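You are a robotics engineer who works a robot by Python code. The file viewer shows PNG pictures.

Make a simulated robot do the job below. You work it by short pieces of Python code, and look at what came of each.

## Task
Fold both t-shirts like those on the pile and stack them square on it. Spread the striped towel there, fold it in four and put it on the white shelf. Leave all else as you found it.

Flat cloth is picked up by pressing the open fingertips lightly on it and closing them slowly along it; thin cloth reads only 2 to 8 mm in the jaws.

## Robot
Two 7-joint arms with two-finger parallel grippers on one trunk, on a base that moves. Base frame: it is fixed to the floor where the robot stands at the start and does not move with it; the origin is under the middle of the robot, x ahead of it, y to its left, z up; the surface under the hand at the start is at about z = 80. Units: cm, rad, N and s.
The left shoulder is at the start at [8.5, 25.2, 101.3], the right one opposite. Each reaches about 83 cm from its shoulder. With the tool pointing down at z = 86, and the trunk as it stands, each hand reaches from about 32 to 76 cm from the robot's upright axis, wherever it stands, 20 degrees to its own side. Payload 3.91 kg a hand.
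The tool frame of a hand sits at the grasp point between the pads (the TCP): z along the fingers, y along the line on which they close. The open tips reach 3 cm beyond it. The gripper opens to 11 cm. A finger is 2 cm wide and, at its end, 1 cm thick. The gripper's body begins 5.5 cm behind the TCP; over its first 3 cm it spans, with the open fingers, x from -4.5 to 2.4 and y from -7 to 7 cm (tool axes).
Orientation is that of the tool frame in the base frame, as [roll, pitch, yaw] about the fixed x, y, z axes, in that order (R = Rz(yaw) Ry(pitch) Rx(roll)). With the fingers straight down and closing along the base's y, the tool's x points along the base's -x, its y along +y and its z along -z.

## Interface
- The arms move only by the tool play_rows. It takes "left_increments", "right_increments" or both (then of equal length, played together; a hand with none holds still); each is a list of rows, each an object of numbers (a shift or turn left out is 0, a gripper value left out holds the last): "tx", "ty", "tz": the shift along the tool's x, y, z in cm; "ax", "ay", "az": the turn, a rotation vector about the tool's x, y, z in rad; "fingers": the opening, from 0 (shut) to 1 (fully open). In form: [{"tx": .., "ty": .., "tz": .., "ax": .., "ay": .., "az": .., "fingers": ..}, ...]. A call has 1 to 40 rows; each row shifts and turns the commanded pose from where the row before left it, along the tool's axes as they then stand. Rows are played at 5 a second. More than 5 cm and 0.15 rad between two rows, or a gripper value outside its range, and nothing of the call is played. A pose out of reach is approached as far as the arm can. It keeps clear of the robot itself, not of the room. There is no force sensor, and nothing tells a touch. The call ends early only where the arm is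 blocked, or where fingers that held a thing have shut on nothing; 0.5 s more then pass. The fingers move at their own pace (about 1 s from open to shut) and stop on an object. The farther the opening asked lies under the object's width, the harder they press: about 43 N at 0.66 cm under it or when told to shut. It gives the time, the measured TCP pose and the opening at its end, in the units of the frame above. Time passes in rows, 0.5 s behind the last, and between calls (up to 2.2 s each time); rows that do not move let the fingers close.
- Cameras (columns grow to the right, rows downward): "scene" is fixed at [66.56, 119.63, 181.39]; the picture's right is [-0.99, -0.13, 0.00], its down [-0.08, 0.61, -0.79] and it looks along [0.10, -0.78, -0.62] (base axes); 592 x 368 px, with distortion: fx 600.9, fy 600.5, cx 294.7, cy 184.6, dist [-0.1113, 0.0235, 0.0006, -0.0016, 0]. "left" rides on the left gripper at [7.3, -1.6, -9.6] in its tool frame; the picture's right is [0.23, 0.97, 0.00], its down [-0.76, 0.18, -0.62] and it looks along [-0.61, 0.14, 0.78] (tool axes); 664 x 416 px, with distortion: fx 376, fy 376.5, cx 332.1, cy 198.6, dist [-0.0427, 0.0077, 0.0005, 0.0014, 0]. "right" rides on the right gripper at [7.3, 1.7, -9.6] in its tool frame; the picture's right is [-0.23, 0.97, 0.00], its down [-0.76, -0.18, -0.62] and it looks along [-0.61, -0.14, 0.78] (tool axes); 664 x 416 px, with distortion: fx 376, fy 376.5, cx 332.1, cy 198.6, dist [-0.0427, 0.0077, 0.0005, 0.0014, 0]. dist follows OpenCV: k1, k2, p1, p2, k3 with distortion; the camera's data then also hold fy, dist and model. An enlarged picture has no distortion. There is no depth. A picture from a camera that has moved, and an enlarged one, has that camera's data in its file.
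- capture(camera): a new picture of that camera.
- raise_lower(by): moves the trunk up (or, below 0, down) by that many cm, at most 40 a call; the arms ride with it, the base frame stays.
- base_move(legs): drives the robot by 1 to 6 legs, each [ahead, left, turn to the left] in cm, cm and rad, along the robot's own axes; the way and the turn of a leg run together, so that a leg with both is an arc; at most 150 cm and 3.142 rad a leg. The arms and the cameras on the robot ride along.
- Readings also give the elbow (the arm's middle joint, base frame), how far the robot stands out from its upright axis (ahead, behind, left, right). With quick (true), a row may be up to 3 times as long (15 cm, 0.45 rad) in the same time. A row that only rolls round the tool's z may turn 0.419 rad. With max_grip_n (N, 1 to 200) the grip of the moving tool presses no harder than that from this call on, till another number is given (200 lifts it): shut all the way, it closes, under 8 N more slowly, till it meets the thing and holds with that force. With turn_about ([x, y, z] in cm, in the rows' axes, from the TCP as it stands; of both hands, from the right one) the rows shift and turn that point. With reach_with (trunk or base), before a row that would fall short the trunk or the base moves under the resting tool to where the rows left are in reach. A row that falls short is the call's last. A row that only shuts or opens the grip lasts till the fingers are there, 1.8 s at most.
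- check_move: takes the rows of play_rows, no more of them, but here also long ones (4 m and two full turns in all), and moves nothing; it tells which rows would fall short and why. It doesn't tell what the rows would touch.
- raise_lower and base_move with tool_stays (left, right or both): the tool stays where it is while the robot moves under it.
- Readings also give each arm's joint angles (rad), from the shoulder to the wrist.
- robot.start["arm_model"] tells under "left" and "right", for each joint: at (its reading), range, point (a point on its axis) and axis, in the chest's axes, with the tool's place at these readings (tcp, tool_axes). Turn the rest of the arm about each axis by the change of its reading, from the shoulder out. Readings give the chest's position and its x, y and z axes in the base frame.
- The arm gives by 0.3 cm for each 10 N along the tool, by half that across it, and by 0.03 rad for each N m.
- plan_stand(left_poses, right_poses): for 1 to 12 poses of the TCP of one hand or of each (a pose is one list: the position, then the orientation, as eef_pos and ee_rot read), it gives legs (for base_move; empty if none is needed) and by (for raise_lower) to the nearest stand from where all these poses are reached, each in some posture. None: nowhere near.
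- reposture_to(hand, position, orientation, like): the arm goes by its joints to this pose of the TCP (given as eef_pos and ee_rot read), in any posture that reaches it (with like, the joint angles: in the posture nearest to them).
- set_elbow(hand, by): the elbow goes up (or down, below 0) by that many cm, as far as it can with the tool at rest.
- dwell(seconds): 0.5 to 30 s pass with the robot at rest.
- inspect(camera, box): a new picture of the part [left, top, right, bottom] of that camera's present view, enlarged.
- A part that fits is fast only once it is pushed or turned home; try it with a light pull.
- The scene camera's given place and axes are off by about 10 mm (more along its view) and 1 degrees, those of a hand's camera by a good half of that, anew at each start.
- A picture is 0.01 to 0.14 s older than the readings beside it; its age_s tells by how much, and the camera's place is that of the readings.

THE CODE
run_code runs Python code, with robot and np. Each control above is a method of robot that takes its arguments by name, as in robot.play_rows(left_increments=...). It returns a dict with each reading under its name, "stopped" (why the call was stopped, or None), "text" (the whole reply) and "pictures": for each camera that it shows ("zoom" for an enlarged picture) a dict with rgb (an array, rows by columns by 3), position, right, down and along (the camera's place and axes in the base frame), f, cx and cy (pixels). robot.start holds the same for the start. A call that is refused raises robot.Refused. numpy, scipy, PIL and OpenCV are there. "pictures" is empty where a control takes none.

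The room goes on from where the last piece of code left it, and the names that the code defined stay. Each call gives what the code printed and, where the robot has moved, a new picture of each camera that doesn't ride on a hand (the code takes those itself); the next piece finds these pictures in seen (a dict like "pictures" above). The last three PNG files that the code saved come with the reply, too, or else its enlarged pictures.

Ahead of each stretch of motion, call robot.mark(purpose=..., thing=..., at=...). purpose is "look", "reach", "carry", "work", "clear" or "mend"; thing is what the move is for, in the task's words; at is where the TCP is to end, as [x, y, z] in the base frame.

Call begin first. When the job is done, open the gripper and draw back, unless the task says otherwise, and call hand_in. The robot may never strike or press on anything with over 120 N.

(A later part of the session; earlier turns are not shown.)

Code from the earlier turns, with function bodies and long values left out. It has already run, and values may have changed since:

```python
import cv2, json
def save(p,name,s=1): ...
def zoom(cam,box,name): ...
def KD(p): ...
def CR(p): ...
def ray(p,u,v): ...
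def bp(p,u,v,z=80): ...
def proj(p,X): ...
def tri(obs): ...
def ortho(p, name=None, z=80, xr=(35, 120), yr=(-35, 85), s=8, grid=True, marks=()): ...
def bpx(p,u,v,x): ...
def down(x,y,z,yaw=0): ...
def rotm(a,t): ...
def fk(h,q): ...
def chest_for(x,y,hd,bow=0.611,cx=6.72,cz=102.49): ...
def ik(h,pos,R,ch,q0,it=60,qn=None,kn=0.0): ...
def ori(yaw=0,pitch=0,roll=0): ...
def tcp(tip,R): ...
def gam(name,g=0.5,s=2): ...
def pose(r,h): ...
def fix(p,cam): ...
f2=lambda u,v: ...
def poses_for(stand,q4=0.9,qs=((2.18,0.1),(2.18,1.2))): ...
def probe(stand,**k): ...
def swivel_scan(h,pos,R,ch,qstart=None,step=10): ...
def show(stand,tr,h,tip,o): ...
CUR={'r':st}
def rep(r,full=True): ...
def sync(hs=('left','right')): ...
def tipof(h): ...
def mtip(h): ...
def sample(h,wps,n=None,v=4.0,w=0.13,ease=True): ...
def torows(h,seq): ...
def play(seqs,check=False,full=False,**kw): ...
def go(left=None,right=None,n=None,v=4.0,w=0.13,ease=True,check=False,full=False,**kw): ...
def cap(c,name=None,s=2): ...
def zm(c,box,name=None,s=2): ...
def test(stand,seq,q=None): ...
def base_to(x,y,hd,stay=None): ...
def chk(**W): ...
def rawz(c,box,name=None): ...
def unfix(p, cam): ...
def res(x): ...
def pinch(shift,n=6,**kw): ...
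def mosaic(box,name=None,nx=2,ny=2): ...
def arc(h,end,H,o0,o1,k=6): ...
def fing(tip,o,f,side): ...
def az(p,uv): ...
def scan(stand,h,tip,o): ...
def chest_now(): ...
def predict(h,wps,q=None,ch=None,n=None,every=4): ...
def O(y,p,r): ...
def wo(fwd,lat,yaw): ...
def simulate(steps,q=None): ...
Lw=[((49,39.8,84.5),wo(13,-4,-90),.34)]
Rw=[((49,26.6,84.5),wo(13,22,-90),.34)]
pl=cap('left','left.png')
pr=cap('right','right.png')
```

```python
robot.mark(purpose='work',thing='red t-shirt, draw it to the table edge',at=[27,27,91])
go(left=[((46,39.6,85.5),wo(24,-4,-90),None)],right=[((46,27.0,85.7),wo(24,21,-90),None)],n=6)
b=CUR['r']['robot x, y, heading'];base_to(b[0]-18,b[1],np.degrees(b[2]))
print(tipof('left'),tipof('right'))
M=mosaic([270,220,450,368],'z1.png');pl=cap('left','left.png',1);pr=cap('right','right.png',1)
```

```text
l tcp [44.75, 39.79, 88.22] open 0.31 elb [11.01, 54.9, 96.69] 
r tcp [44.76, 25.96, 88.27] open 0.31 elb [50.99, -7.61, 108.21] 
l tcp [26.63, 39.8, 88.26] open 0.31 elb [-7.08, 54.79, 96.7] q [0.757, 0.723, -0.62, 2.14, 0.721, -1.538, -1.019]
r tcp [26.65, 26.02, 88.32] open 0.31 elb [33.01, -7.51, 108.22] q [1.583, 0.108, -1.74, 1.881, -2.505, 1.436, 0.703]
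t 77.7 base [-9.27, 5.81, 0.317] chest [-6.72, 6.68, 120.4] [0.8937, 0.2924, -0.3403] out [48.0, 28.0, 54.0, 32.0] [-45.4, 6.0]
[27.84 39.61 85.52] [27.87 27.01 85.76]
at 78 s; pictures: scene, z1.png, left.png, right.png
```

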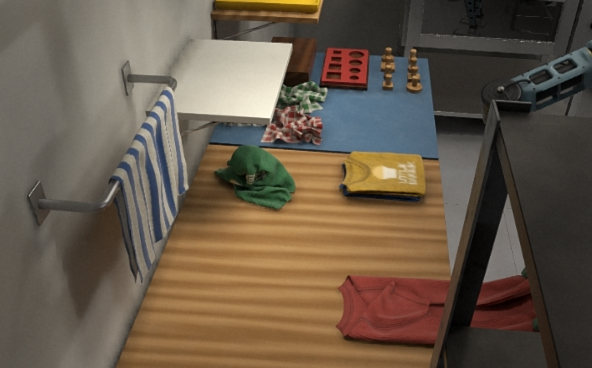

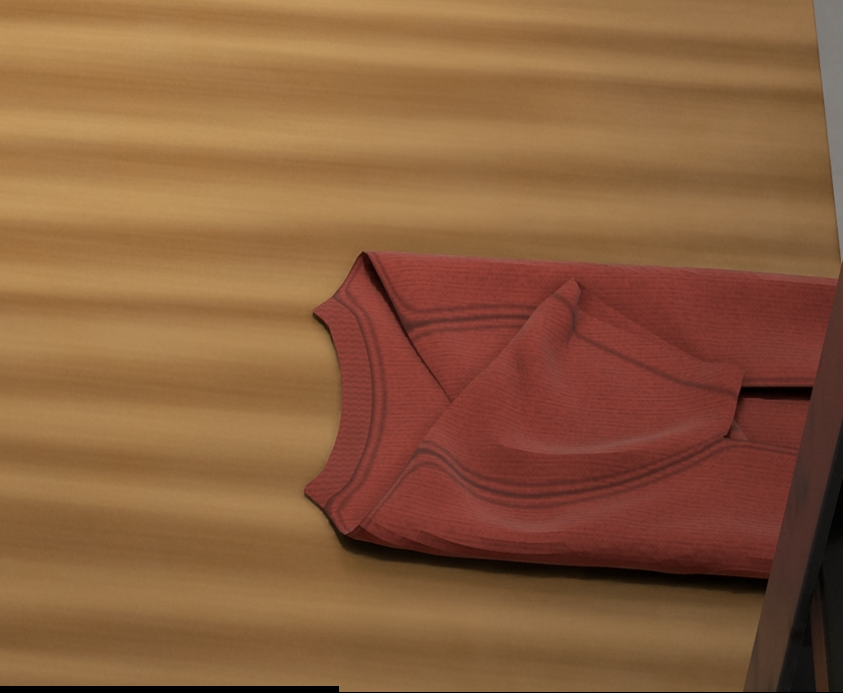

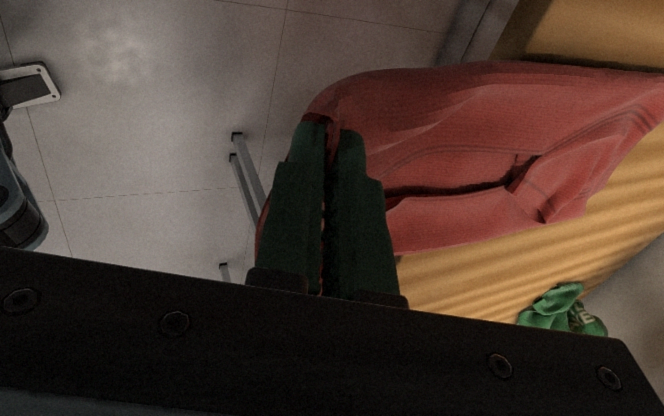

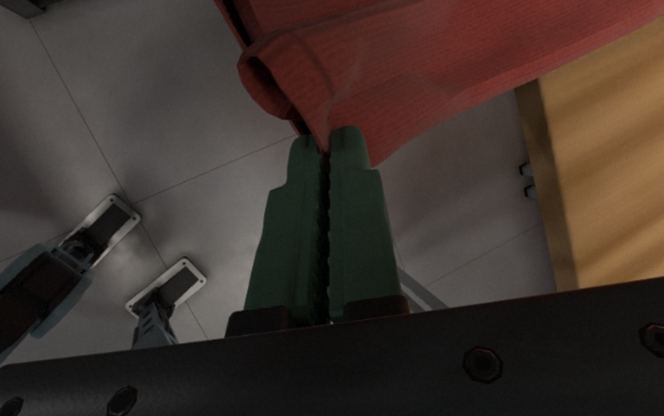

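```python
def redmask(im):
    im=im.astype(float);return (im[...,0]>1.9*im[...,1])&(im[...,0]>50)&(im[...,2]>0.7*im[...,1])
def extent(M,z,xr,yr,maskf=redmask,s=10):
    o=ortho(M,None,z=z,xr=xr,yr=yr,s=s);m=cv2.morphologyEx(maskf(o).astype(np.uint8),cv2.MORPH_OPEN,np.ones((2,2)))
    n,lab,stt,_=cv2.connectedComponentsWithStats(m);k=1+np.argmax(stt[1:,4]);ii,jj=np.nonzero(lab==k)
    return np.stack([xr[1]-ii/s,yr[1]-jj/s],1)
X=extent(M,80.6,(50,80),(15,50));print(X.min(0),X.max(0),bp(M,313,315,80.6),bp(M,304,491,80.6))
go(left=[((26.5,39.6,91.5),wo(27,-4,-90),None)],right=[((26.5,27.0,91.7),wo(27,21,-90),None)],n=7,full=True)
M=mosaic([300,240,450,368],'z1.png');X=extent(M,80.6,(50,80),(15,50));print(X.min(0),X.max(0));pl=cap('left','left.png',1);pr=cap('right','right.png',1)
```

```text
[50.1 24.4] [68.2 42.8] [68.38 29.75 80.6 ] [68.05 40.22 80.6 ]
l tcp [25.12, 39.8, 94.18] open 0.31 elb [-7.0, 56.29, 98.4] q [0.803, 0.771, -0.552, 2.288, 0.799, -1.632, -0.951]
r tcp [25.18, 26.01, 94.17] open 0.31 elb [33.28, -5.91, 110.82] q [1.656, 0.066, -1.667, 1.977, -2.442, 1.604, 0.749]
t 79.5 base [-9.31, 5.81, 0.317] chest [-6.67, 6.7, 120.4] [0.8935, 0.2923, -0.341] out [47.0, 28.0, 55.0, 32.0] [-45.4, 6.0]
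[50.1 24.6] [64.8 42.7]
at 80 s; pictures: scene, z1.png, left.png, right.png
```

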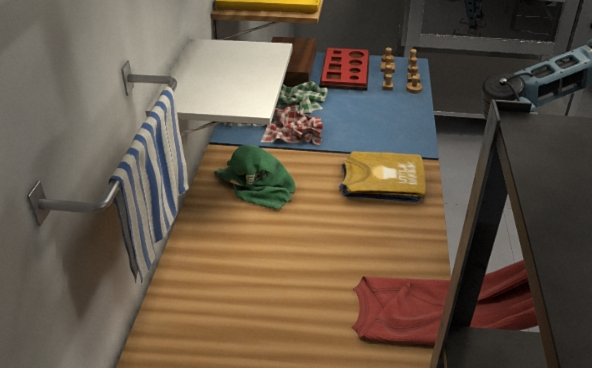

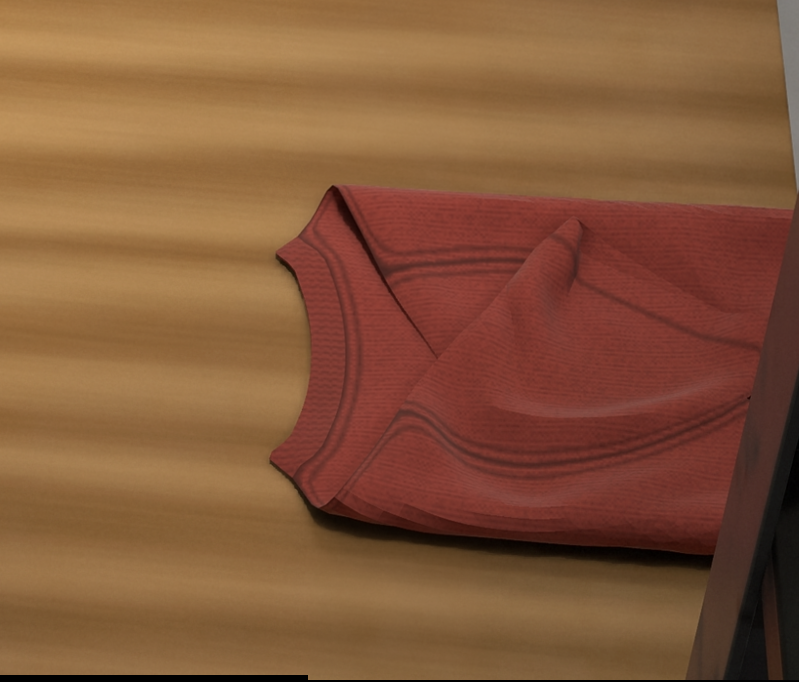

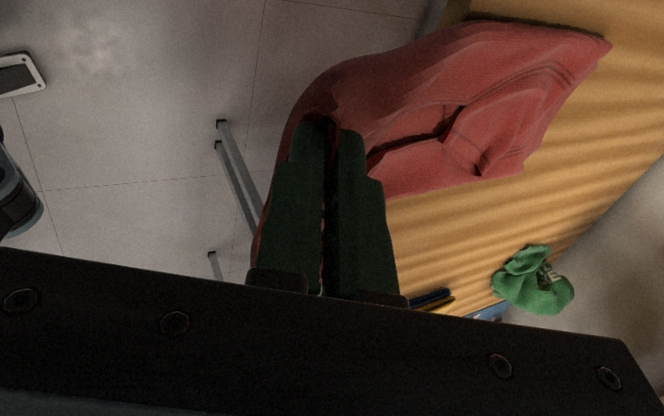

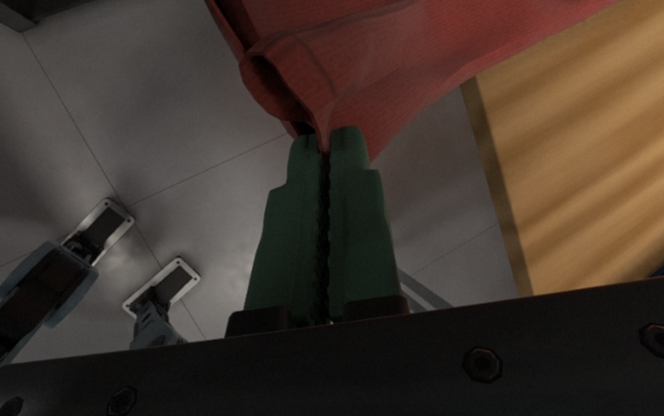

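```python
robot.mark(purpose='work',thing='red t-shirt, fold in half',at=[30,27,100])
def both(x,z,fwd,f=None,t=None,yl=39.6,yr=27.0,ll=-4,lr=21,dzr=0.2):
    a=((x,yl,z),wo(fwd,ll,-90),f);b=((x,yr,z+dzr),wo(fwd,lr,-90),f)
    return (a+(t,),b+(t,)) if t else (a,b)
def go2(ws,**k): return go(left=[w[0] for w in ws],right=[w[1] for w in ws],**k)
go2([both(24.5,95,27,ll=0)],n=6)
M=mosaic([300,240,450,368],'z1.png');X=extent(M,80.6,(50,80),(15,50));print(X.min(0),X.max(0))
```

```text
l tcp [23.14, 39.65, 97.66] open 0.31 elb [-6.11, 57.2, 99.7] 
r tcp [23.16, 26.03, 97.73] open 0.31 elb [33.2, -4.62, 112.19] 
[50.1 24.7] [60.6 42.5]
at 82 s; pictures: scene, z1.png
```

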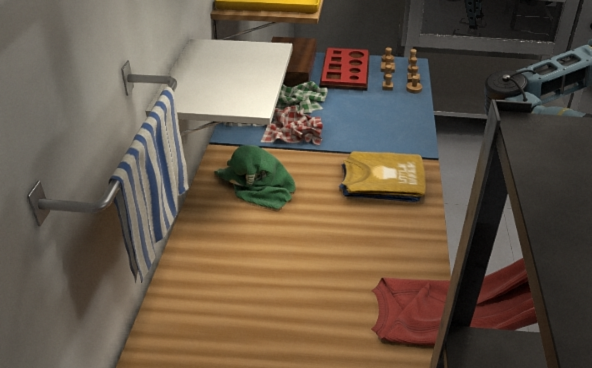

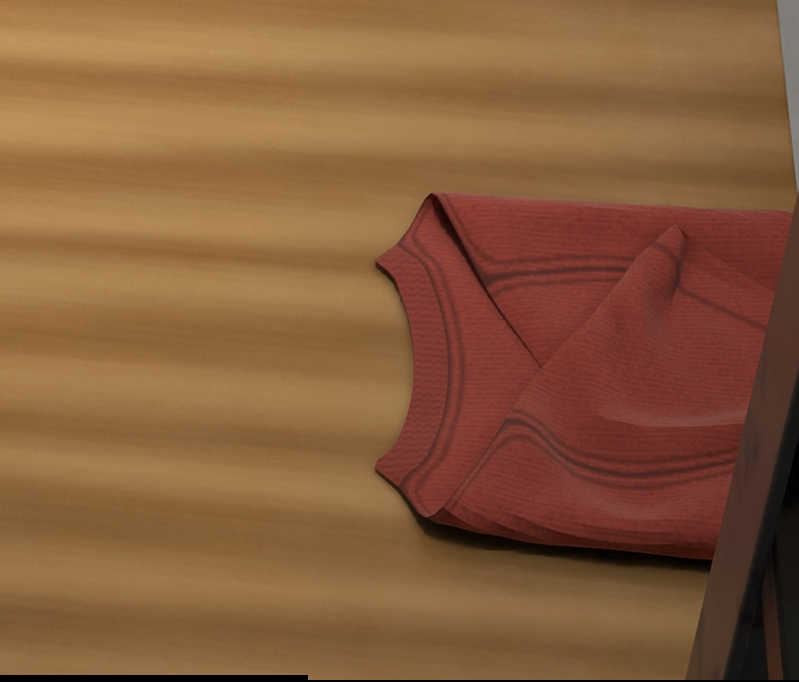

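```python
robot.mark(purpose='work',thing='red t-shirt, fold in half',at=[55,27.5,86])
go2([both(28.5,96.5,24,ll=2),both(33,97.6,20,ll=4)],n=6,full=True)
b=CUR['r']['robot x, y, heading'];base_to(b[0]+13,b[1],np.degrees(b[2]))
Ws=[both(50,94,8,ll=2,yl=40,yr=27.4),both(53.3,89,-4,ll=0,yl=40.1,yr=27.5),both(55,84,-14,ll=0,yl=40.1,yr=27.5)]
predict('left',[w[0] for w in Ws]);predict('right',[w[1] for w in Ws])
M=mosaic([300,200,540,368],'z1.png');pl=cap('left','left.png',1);pr=cap('right','right.png',1)
```

```text
l tcp [31.97, 39.36, 100.44] open 0.31 elb [4.01, 56.71, 106.0] q [1.326, 0.675, -0.885, 2.035, 0.955, -1.801, -0.867]
r tcp [32.07, 25.96, 100.42] open 0.31 elb [35.09, -9.72, 113.98] q [1.737, 0.192, -1.471, 1.876, -2.19, 1.494, 0.471]
t 83.2 base [-9.31, 5.81, 0.317] chest [-6.67, 6.68, 120.42] [0.8936, 0.2924, -0.3406] out [54.0, 28.0, 52.0, 34.0] [-45.4, 6.0]
l tcp [44.61, 39.09, 100.36] open 0.31 elb [16.6, 56.4, 106.02] q [1.326, 0.675, -0.885, 2.035, 0.953, -1.799, -0.867]
r tcp [44.68, 25.71, 100.36] open 0.31 elb [47.81, -10.0, 114.0] q [1.737, 0.19, -1.471, 1.876, -2.19, 1.496, 0.473]
t 85.1 base [3.7, 5.5, 0.319] chest [6.01, 6.36, 120.41] [0.893, 0.2935, -0.3412] out [54.0, 28.0, 52.0, 34.0] [-45.4, 6.0]
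l 3 tip [53. 40. 89.] elb [ 25.  49. 107.] wr [ 55.  40. 111.] q [ 1.47  0.35 -1.01  1.21  1.05 -1.81 -1.2 ] 
l 5 tip [55. 40. 84.] elb [ 30.  41. 109.] wr [ 60.  40. 105.] q [ 1.55  0.1  -1.09  0.62  1.04 -1.75 -1.44] 
r 3 tip [53. 27. 89.] elb [ 47. -10. 110.] wr [ 55.  20. 110.] q [ 1.6   0.19 -1.39  1.31 -1.78  1.25 -0.19] 
r 5 tip [55. 28. 84.] elb [ 45.  -7. 108.] wr [ 60.  20. 104.] q [ 1.53  0.07 -1.35  0.93 -1.6   1.28 -0.55]
at 85 s; pictures: scene, z1.png, left.png, right.png
```

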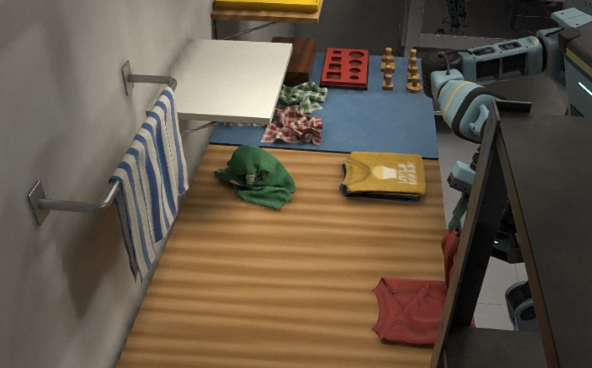

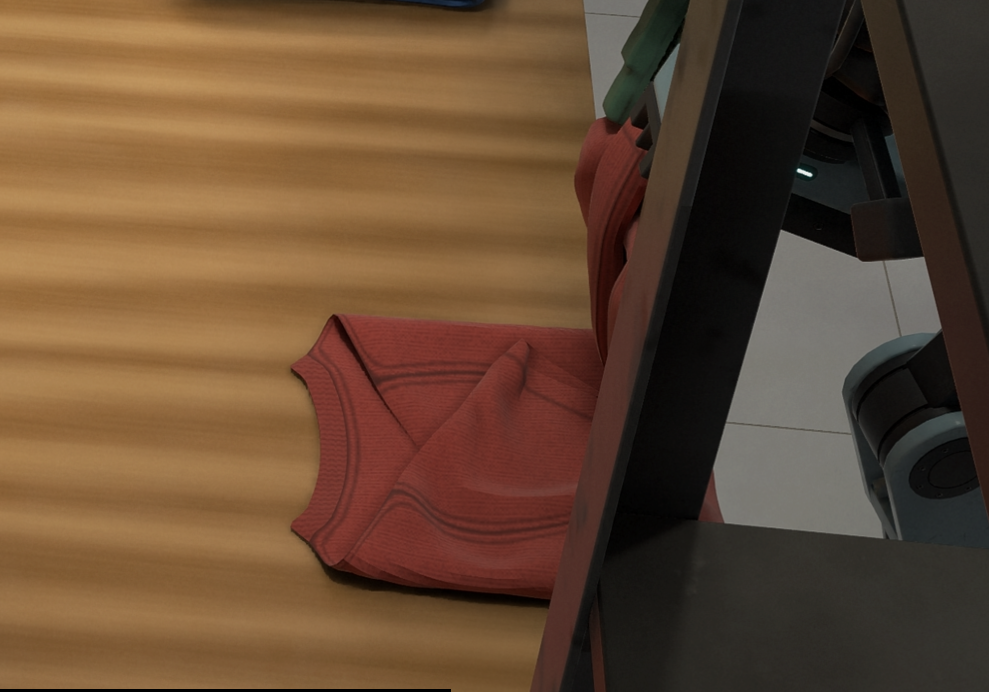

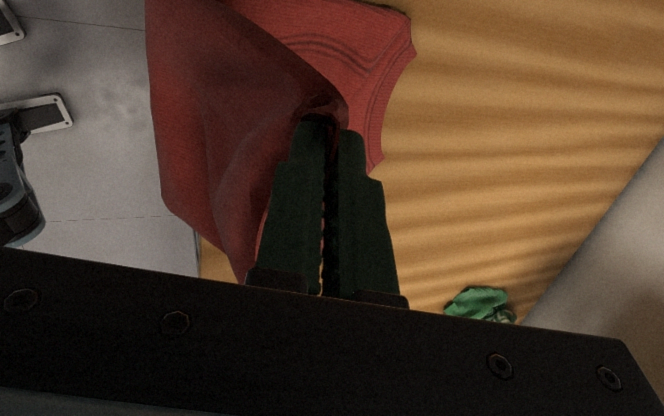

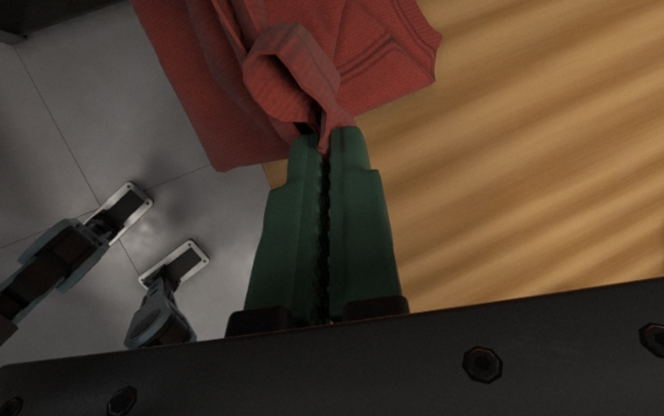

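```python
go2(Ws,n=11,full=True)
M=mosaic([330,220,540,368],'z1.png');pl=cap('left','left.png');pr=cap('right','right.png')
```

```text
l tcp [55.72, 40.08, 86.97] open 0.29 elb [29.6, 41.81, 109.01] q [1.553, 0.113, -1.124, 0.637, 1.072, -1.74, -1.429]
r tcp [55.7, 26.47, 86.98] open 0.29 elb [45.11, -6.78, 107.69] q [1.529, 0.073, -1.332, 0.93, -1.621, 1.285, -0.543]
t 87.9 base [3.73, 5.5, 0.319] chest [5.97, 6.35, 120.4] [0.8931, 0.2936, -0.3408] out [70.0, 28.0, 34.0, 32.0] [-45.4, 6.0]
at 88 s; pictures: scene, z1.png, left.png, right.png
```

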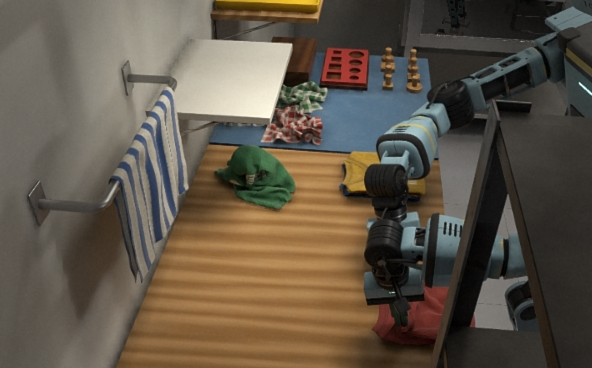

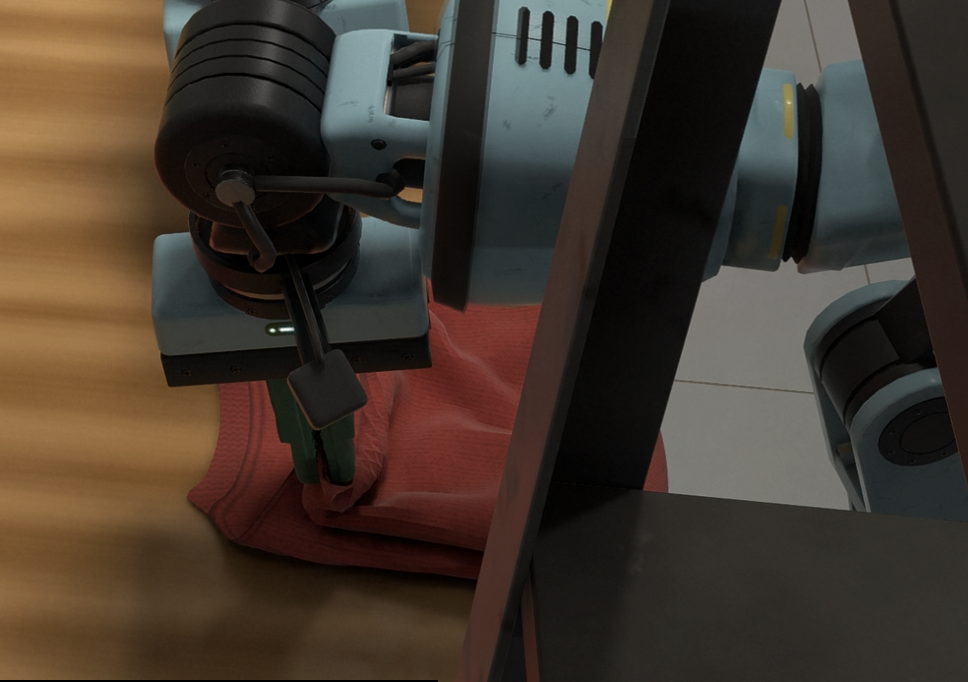

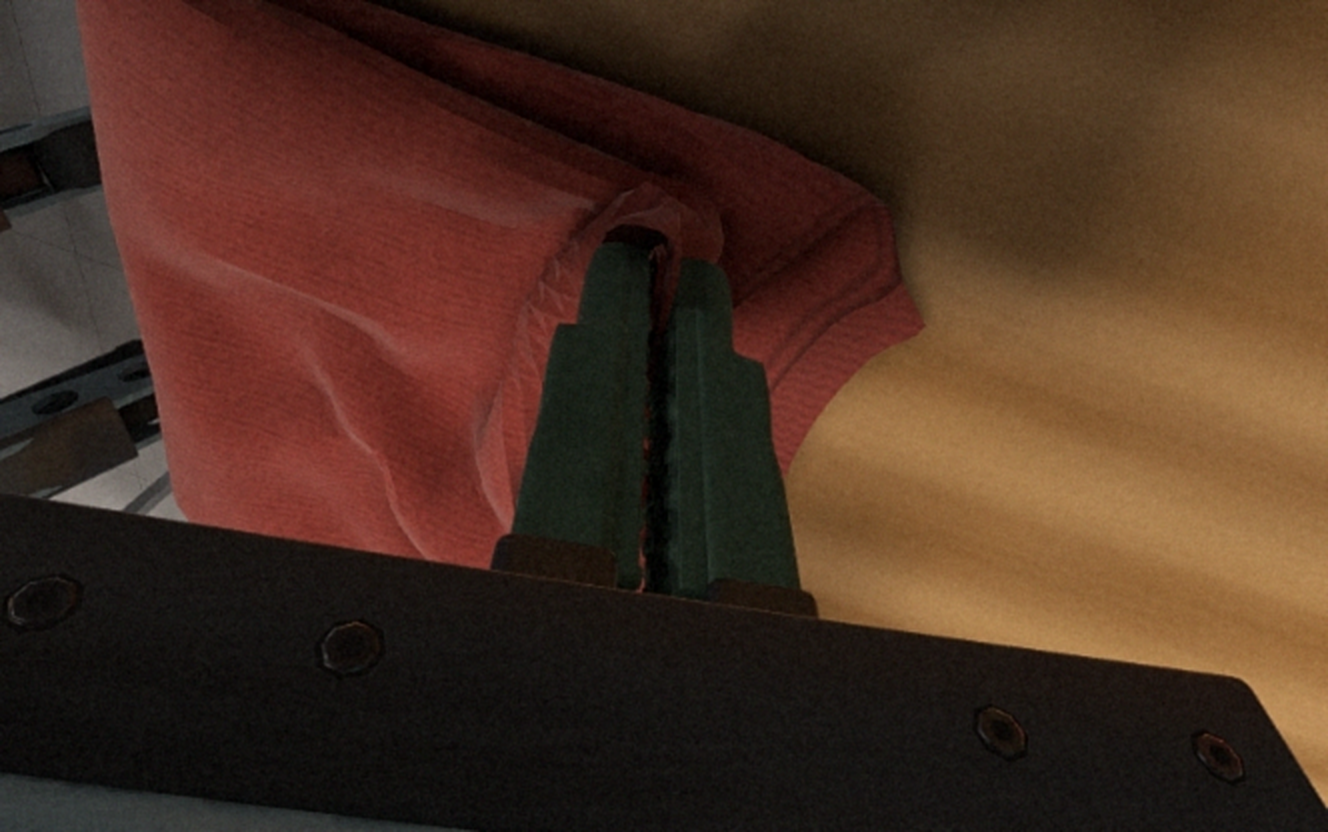

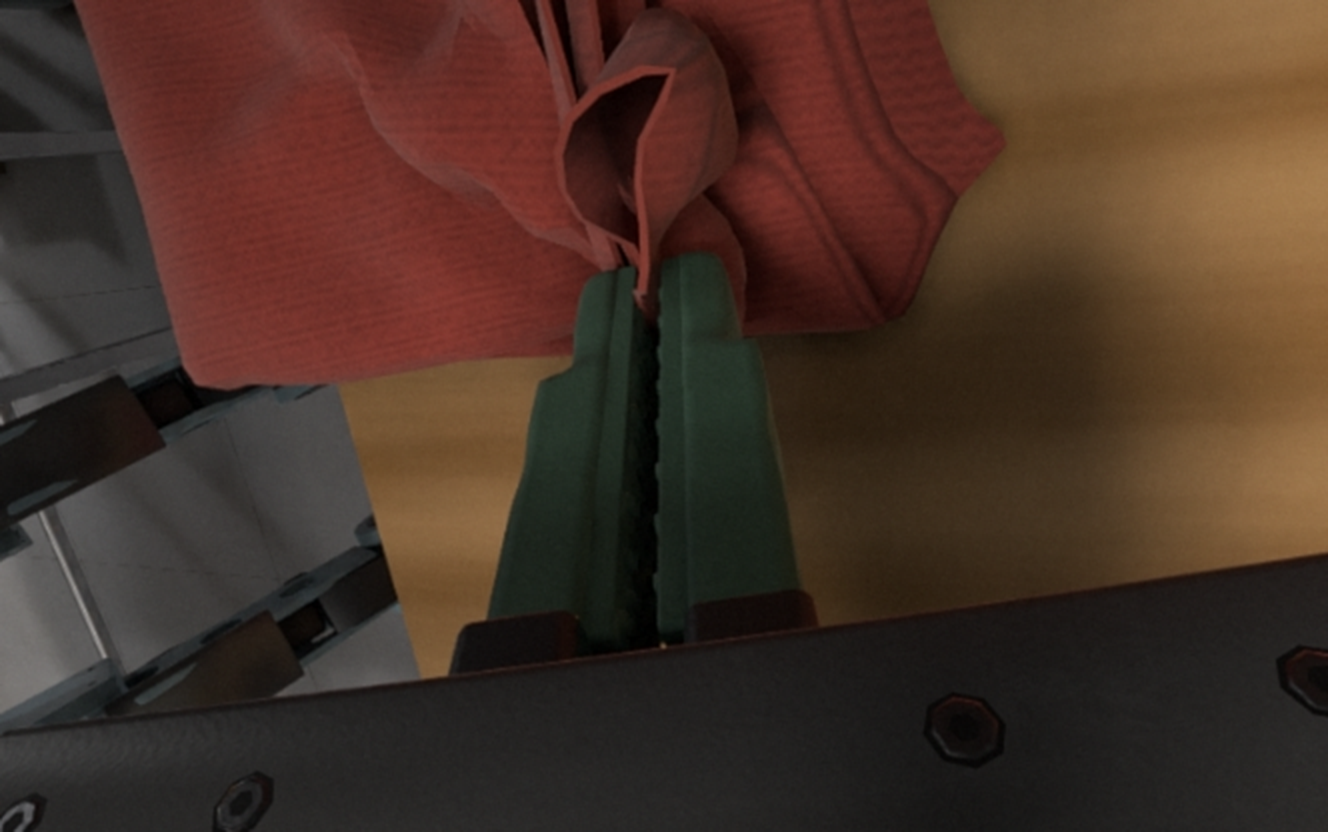

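```python
print(tri([(pr,*f2(190,382)),(pl,*f2(178,515))]),bp(pl,*f2(82,5),81.5),bp(pr,*f2(80,5),81.5))
robot.mark(purpose='clear',thing='red t-shirt, hem',at=[58,27,90])
def sw(x,z,fwd,f,t,yl=39.8,yr=27.8):
    Ra,Rb=wo(fwd,0,-90),wo(fwd,18,-90)
    return ((fing((x,yl,z),Ra,f,-1),Ra,f,t),(fing((x,yr,z+.25),Rb,f,-1),Rb,f,t))
Ws=[both(55.2,83.6,-13,0,1,40.1,27.5,0),both(55.3,83.3,-8,.25,2,40.1,27.5,0),sw(54.8,82.9,0,.3,3),sw(56.8,82.9,8,.3,4),sw(58,83.3,14,.3,4.7),sw(57.5,89,22,.3,6.2)]
go2(Ws,n=16,full=True)
M=mosaic([330,220,540,368],'z1.png');pl=cap('left','left.png');pr=cap('right','right.png')
```

```text
(array([41.72, 26.16, 83.62]), [0.031257222352866036, 0.03125722235286199]) [40.27 40.94 81.5 ] [39.25 35.78 81.5 ]
l tcp [57.9, 39.8, 92.42] open 3.34 elb [22.42, 51.3, 105.89] q [1.408, 0.457, -1.045, 1.415, 0.901, -1.408, -1.096]
r tcp [57.91, 26.69, 92.52] open 3.26 elb [47.11, -9.39, 111.49] q [1.667, 0.168, -1.534, 1.395, -2.215, 1.223, 0.119]
t 92.1 base [3.73, 5.5, 0.319] chest [5.97, 6.36, 120.39] [0.893, 0.2935, -0.3411] out [66.0, 28.0, 46.0, 34.0] [-45.4, 6.0]
at 92 s; pictures: scene, z1.png, left.png, right.png
```

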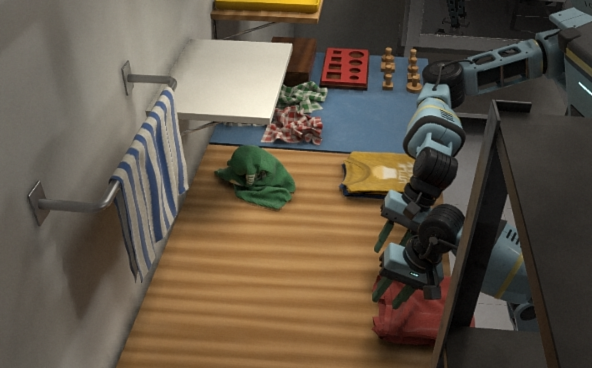

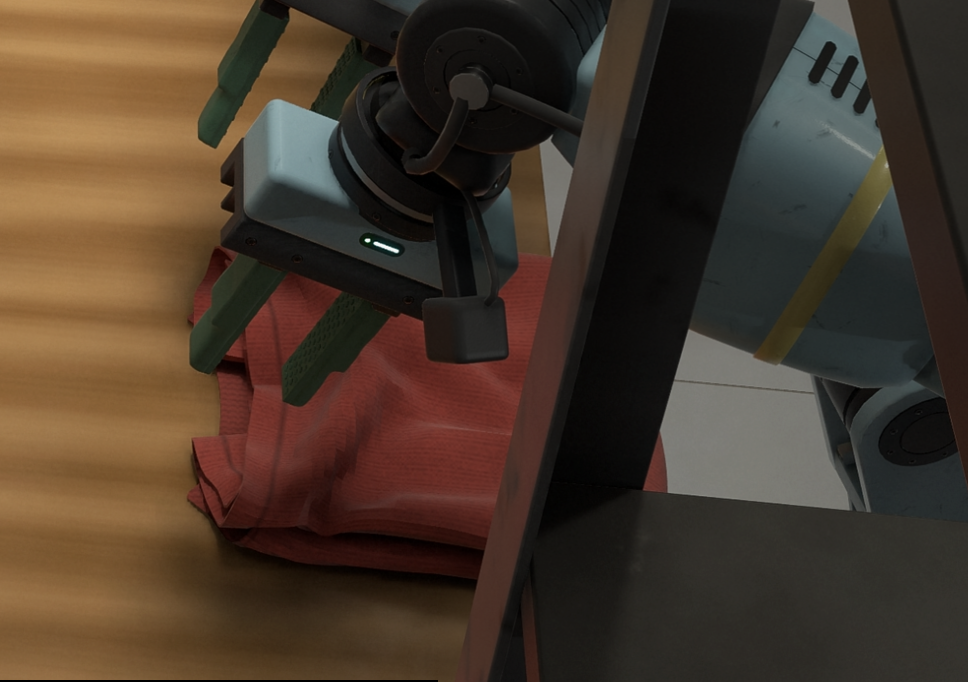

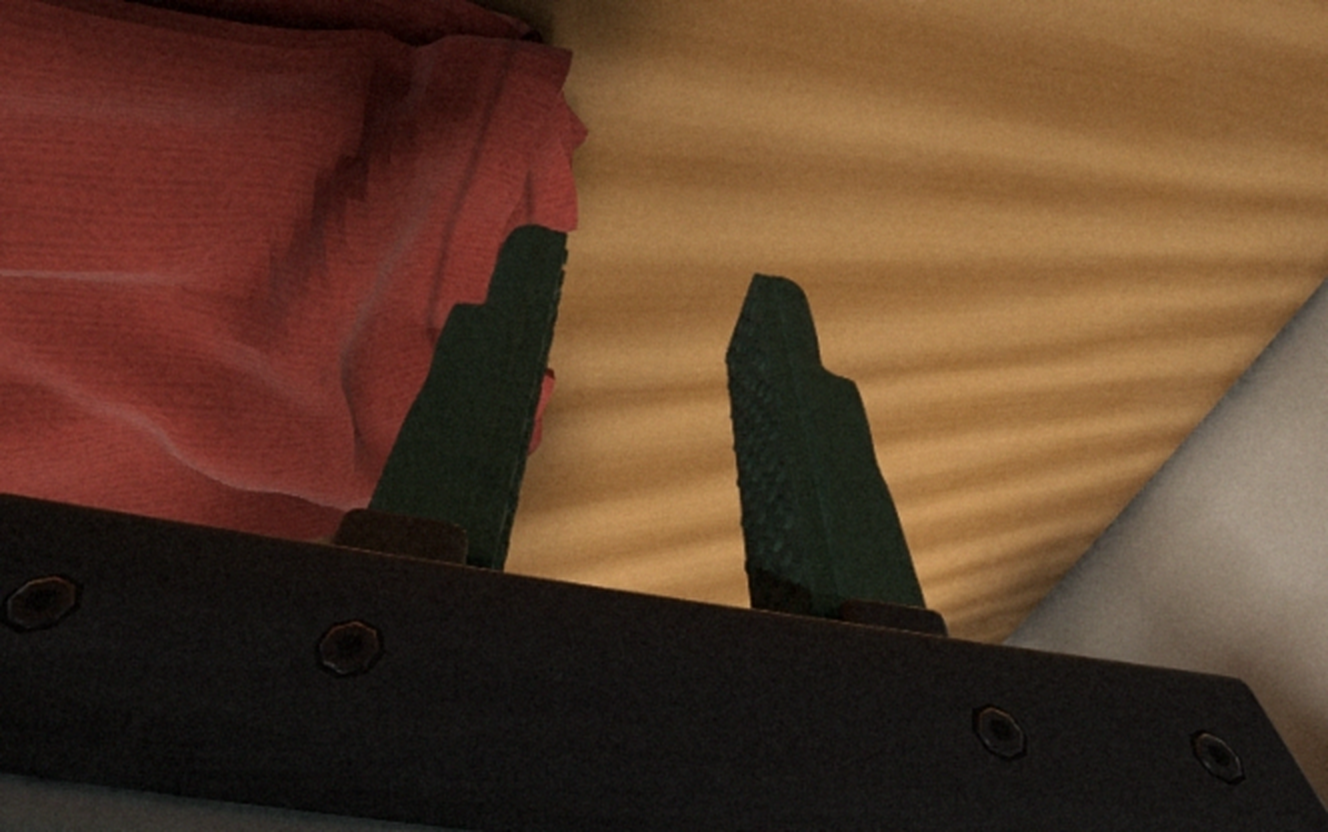

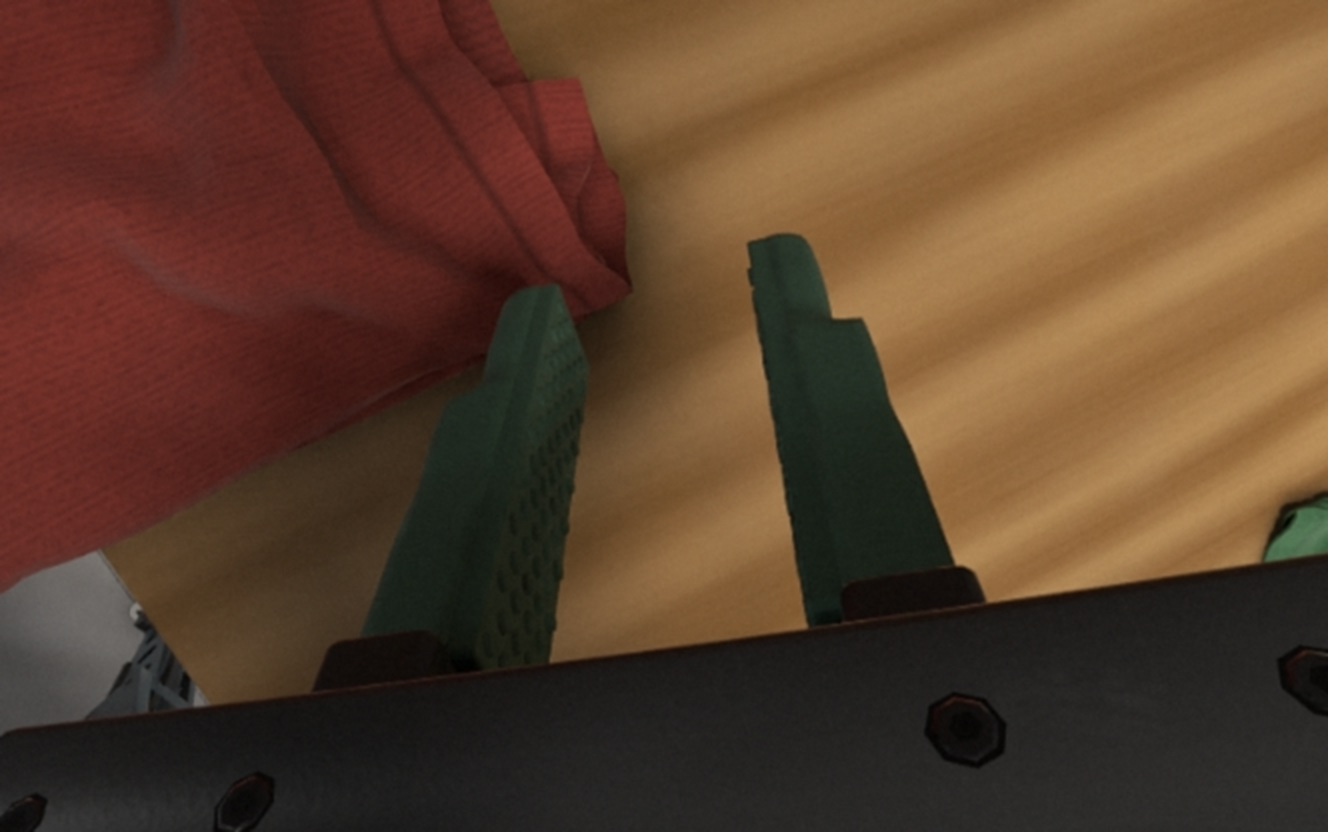

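```python
Lw=[((48,37,91),wo(45,0,-90),None),((38,34.5,88),wo(70,0,-90),.5),((34.5,33.7,81.5),wo(85,0,-90),.55)]
Rw=[((54,5,97),wo(18,10,-45),None),((50,-13,99),wo(15,0,0),None)]
predict('left',Lw,every=2);predict('right',Rw)
go(left=Lw,right=Rw,check=True)
```

```text
l 1 tip [54. 39. 91.] elb [ 17.  55. 104.] wr [ 43.  39. 109.] q [ 1.29  0.62 -1.03  1.77  0.77 -1.35 -0.92] 
l 3 tip [49. 37. 91.] elb [ 11.  57. 102.] wr [ 34.  37. 107.] q [ 1.11  0.79 -1.03  2.12  0.51 -1.24 -0.72] 
l 5 tip [43. 36. 90.] elb [  3.  58. 101.] wr [ 24.  36. 102.] q [ 0.84  0.92 -1.04  2.34  0.04 -1.09 -0.51] 
l 7 tip [38. 34. 88.] elb [-4. 57. 99.] wr [17. 34. 95.] q [ 0.51  0.96 -1.04  2.36 -0.57 -0.91 -0.24] 
l 9 tip [35. 34. 84.] elb [-8. 54. 97.] wr [14. 34. 87.] q [ 0.26  0.89 -0.99  2.16 -1.2  -0.77  0.16] 
l 10 tip [34. 34. 82.] elb [-9. 52. 96.] wr [13. 34. 83.] q [ 0.22  0.84 -0.99  2.04 -1.45 -0.77  0.36] 
r 3 tip [57. 18. 93.] elb [ 49. -18. 115.] wr [ 49.  13. 113.] q [ 1.76  0.44 -1.56  1.76 -2.1   1.32 -0.14] 
r 7 tip [54.  6. 97.] elb [ 47. -28. 119.] wr [ 47.   3. 117.] q [ 1.88  0.75 -1.61  2.09 -1.96  1.39 -0.58] 
r 11 tip [52. -4. 98.] elb [ 42. -37. 121.] wr [ 46.  -6. 119.] q [ 1.98  1.05 -1.65  2.28 -1.84  1.44 -1.15] 
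r 15 tip [ 50. -12.  99.] elb [ 38. -42. 121.] wr [ 45. -12. 120.] q [ 2.03  1.26 -1.67  2.38 -1.8   1.5  -1.63] 
r 16 tip [ 50. -13.  99.] elb [ 37. -43. 121.] wr [ 44. -13. 120.] q [ 2.04  1.29 -1.68  2.4  -1.8   1.51 -1.71] 
check: every row is in reach
at 92 s; pictures: scene
```

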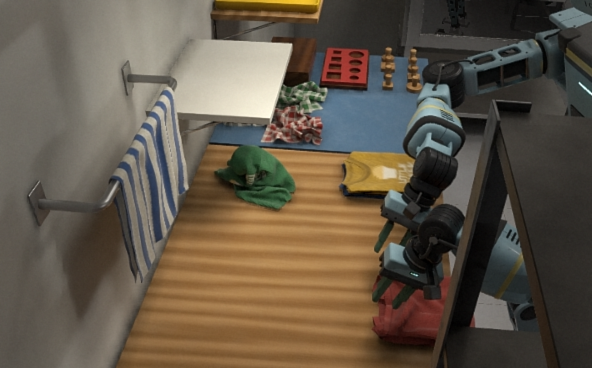

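```python
robot.mark(purpose='reach',thing='folded red t-shirt',at=[31.5,33.7,81.7])
base_to(3,-3,13,'left')
Rw=[((54,-5,97),wo(18,8,-40),None),((50,-20,99),wo(15,0,0),None)]
predict('left',Lw,every=3)
go(left=Lw,right=Rw,full=True)
pl=cap('left','left.png');pr=cap('right','right.png')
```

```text
l tcp [57.85, 39.76, 92.42] open 3.34 elb [20.79, 46.62, 106.8] q [1.367, 0.684, -0.951, 1.388, 0.993, -1.353, -1.258]
r tcp [58.83, 13.09, 92.51] open 3.26 elb [44.81, -21.79, 111.49] q [1.667, 0.166, -1.534, 1.393, -2.215, 1.223, 0.117]
t 94.4 base [2.41, -3.07, 0.228] chest [5.31, -2.45, 120.4] [0.9162, 0.2102, -0.341] out [67.0, 28.0, 53.0, 34.0] [-45.4, 6.0]
l 2 tip [52. 38. 91.] elb [ 11.  52. 106.] wr [ 38.  38. 108.] q [ 1.11  0.97 -0.88  1.92  0.82 -1.14 -0.97] 
l 5 tip [43. 36. 90.] elb [ -0.  54. 108.] wr [ 24.  36. 102.] q [ 0.61  1.24 -0.78  2.3   0.12 -0.8  -0.43] 
l 8 tip [36. 34. 86.] elb [ -7.  51. 104.] wr [15. 34. 91.] q [ 0.03  1.14 -0.61  2.24 -1.01 -0.67  0.26] 
l 10 tip [34. 34. 82.] elb [-10.  47. 100.] wr [13. 34. 83.] q [-0.06  0.96 -0.6   2.01 -1.62 -0.67  0.68] 
l tcp [31.55, 33.72, 81.77] open 6.14 elb [-10.0, 46.8, 99.79] q [-0.054, 0.956, -0.6, 2.005, -1.616, -0.67, 0.675]
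r tcp [49.28, -19.98, 101.92] open 3.26 elb [36.7, -49.79, 121.52] q [2.033, 1.084, -1.681, 2.279, -1.796, 1.492, -1.709]
t 98.7 base [2.41, -3.07, 0.228] chest [5.31, -2.46, 120.38] [0.9161, 0.2102, -0.3414] out [45.0, 28.0, 60.0, 60.0] [-45.4, 6.0]
at 99 s; pictures: scene, left.png, right.png
```

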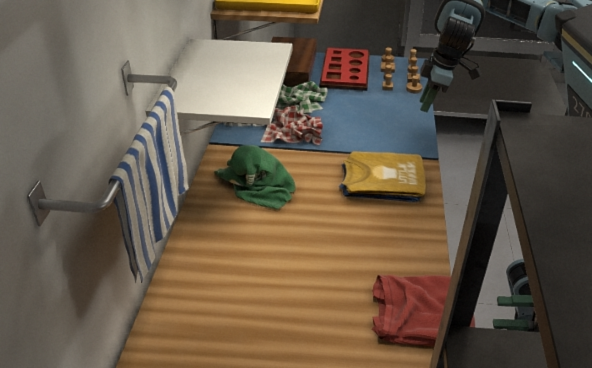

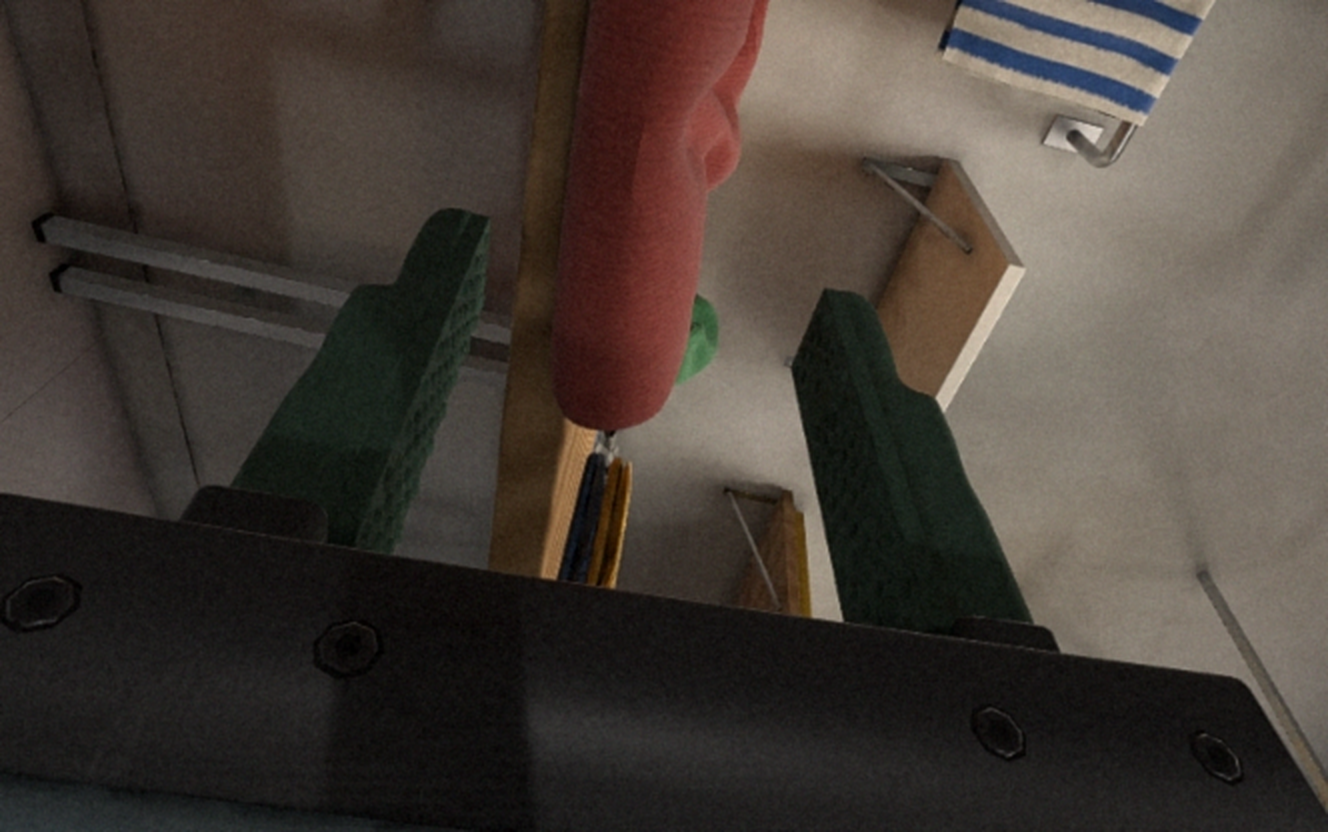

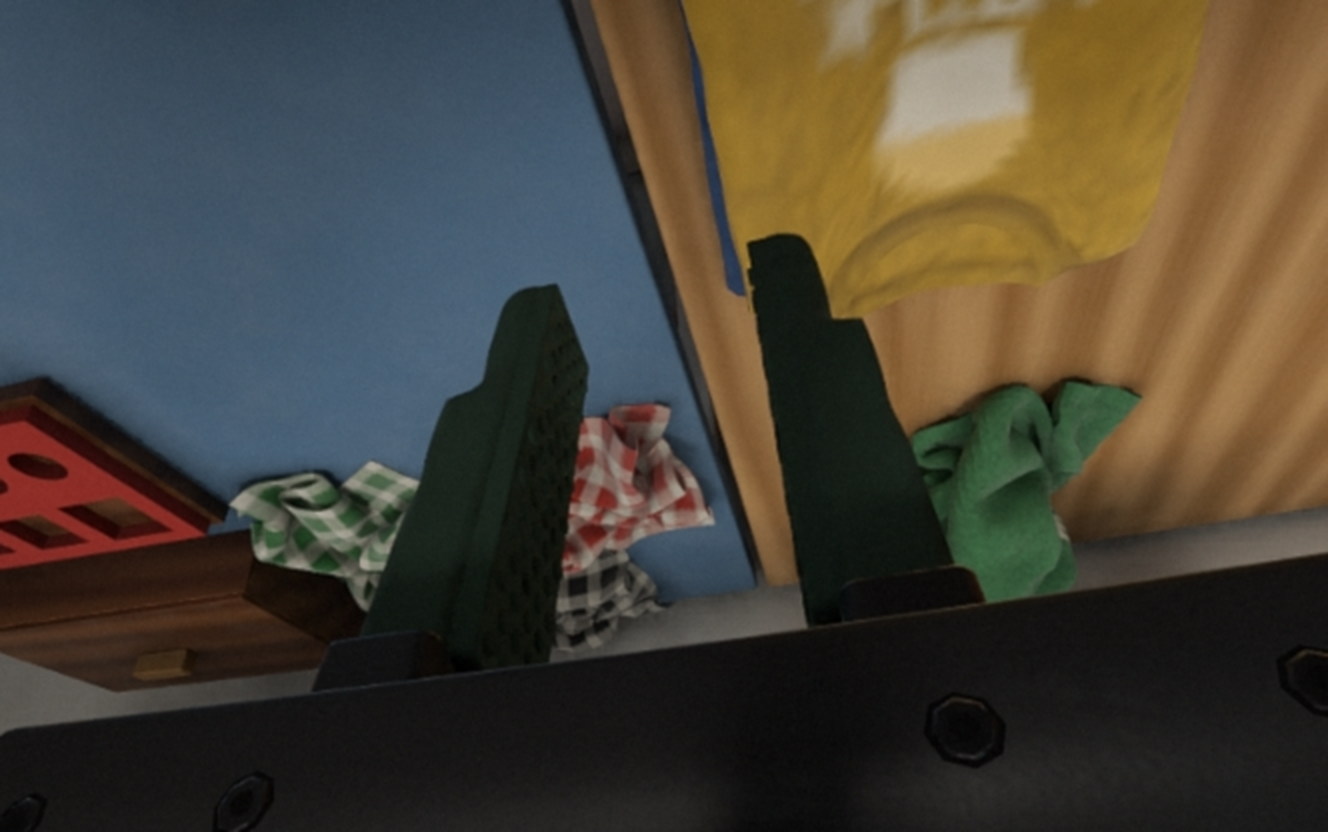

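```python
Zs=zm('scene',[135,25,305,131],'z1.png');Zt=zm('scene',[90,60,220,290],'z2.png');Zl=zm('left',[410,0,630,138],'z3.png')
def bpy(p,u,v,y):
    d=ray(p,u,v); o=np.array(p['position'],float); return o+d*(y-o[1])/d[1]
print('fold right end',bpy(pl,*f2(610,430),25.3),'top',bpx(pl,*f2(703,230),40.5),'bot',bpx(pl,*f2(560,230),40.5),'tableedge',bpx(pl,*f2(520,230),43),bpx(pl,*f2(565,425),43))
print('scene fold',[bpy(M,666,480,y) for y in (34,38,42)])
ortho(pr,'o1.png',z=83.7,xr=(40,80),yr=(-25,8),s=14)
```

```text
fold right end [39.93 25.3  81.64] top [40.5  32.47 82.7 ] bot [40.5  31.4  78.97] tableedge [43.   29.73 77.44] [43.   22.3  80.05]
scene fold [array([38.1 , 34.  , 77.87]), array([39.45, 38.  , 82.7 ]), array([40.8 , 42.  , 87.53])]
at 99 s; pictures: z2.png, z3.png, o1.png
```

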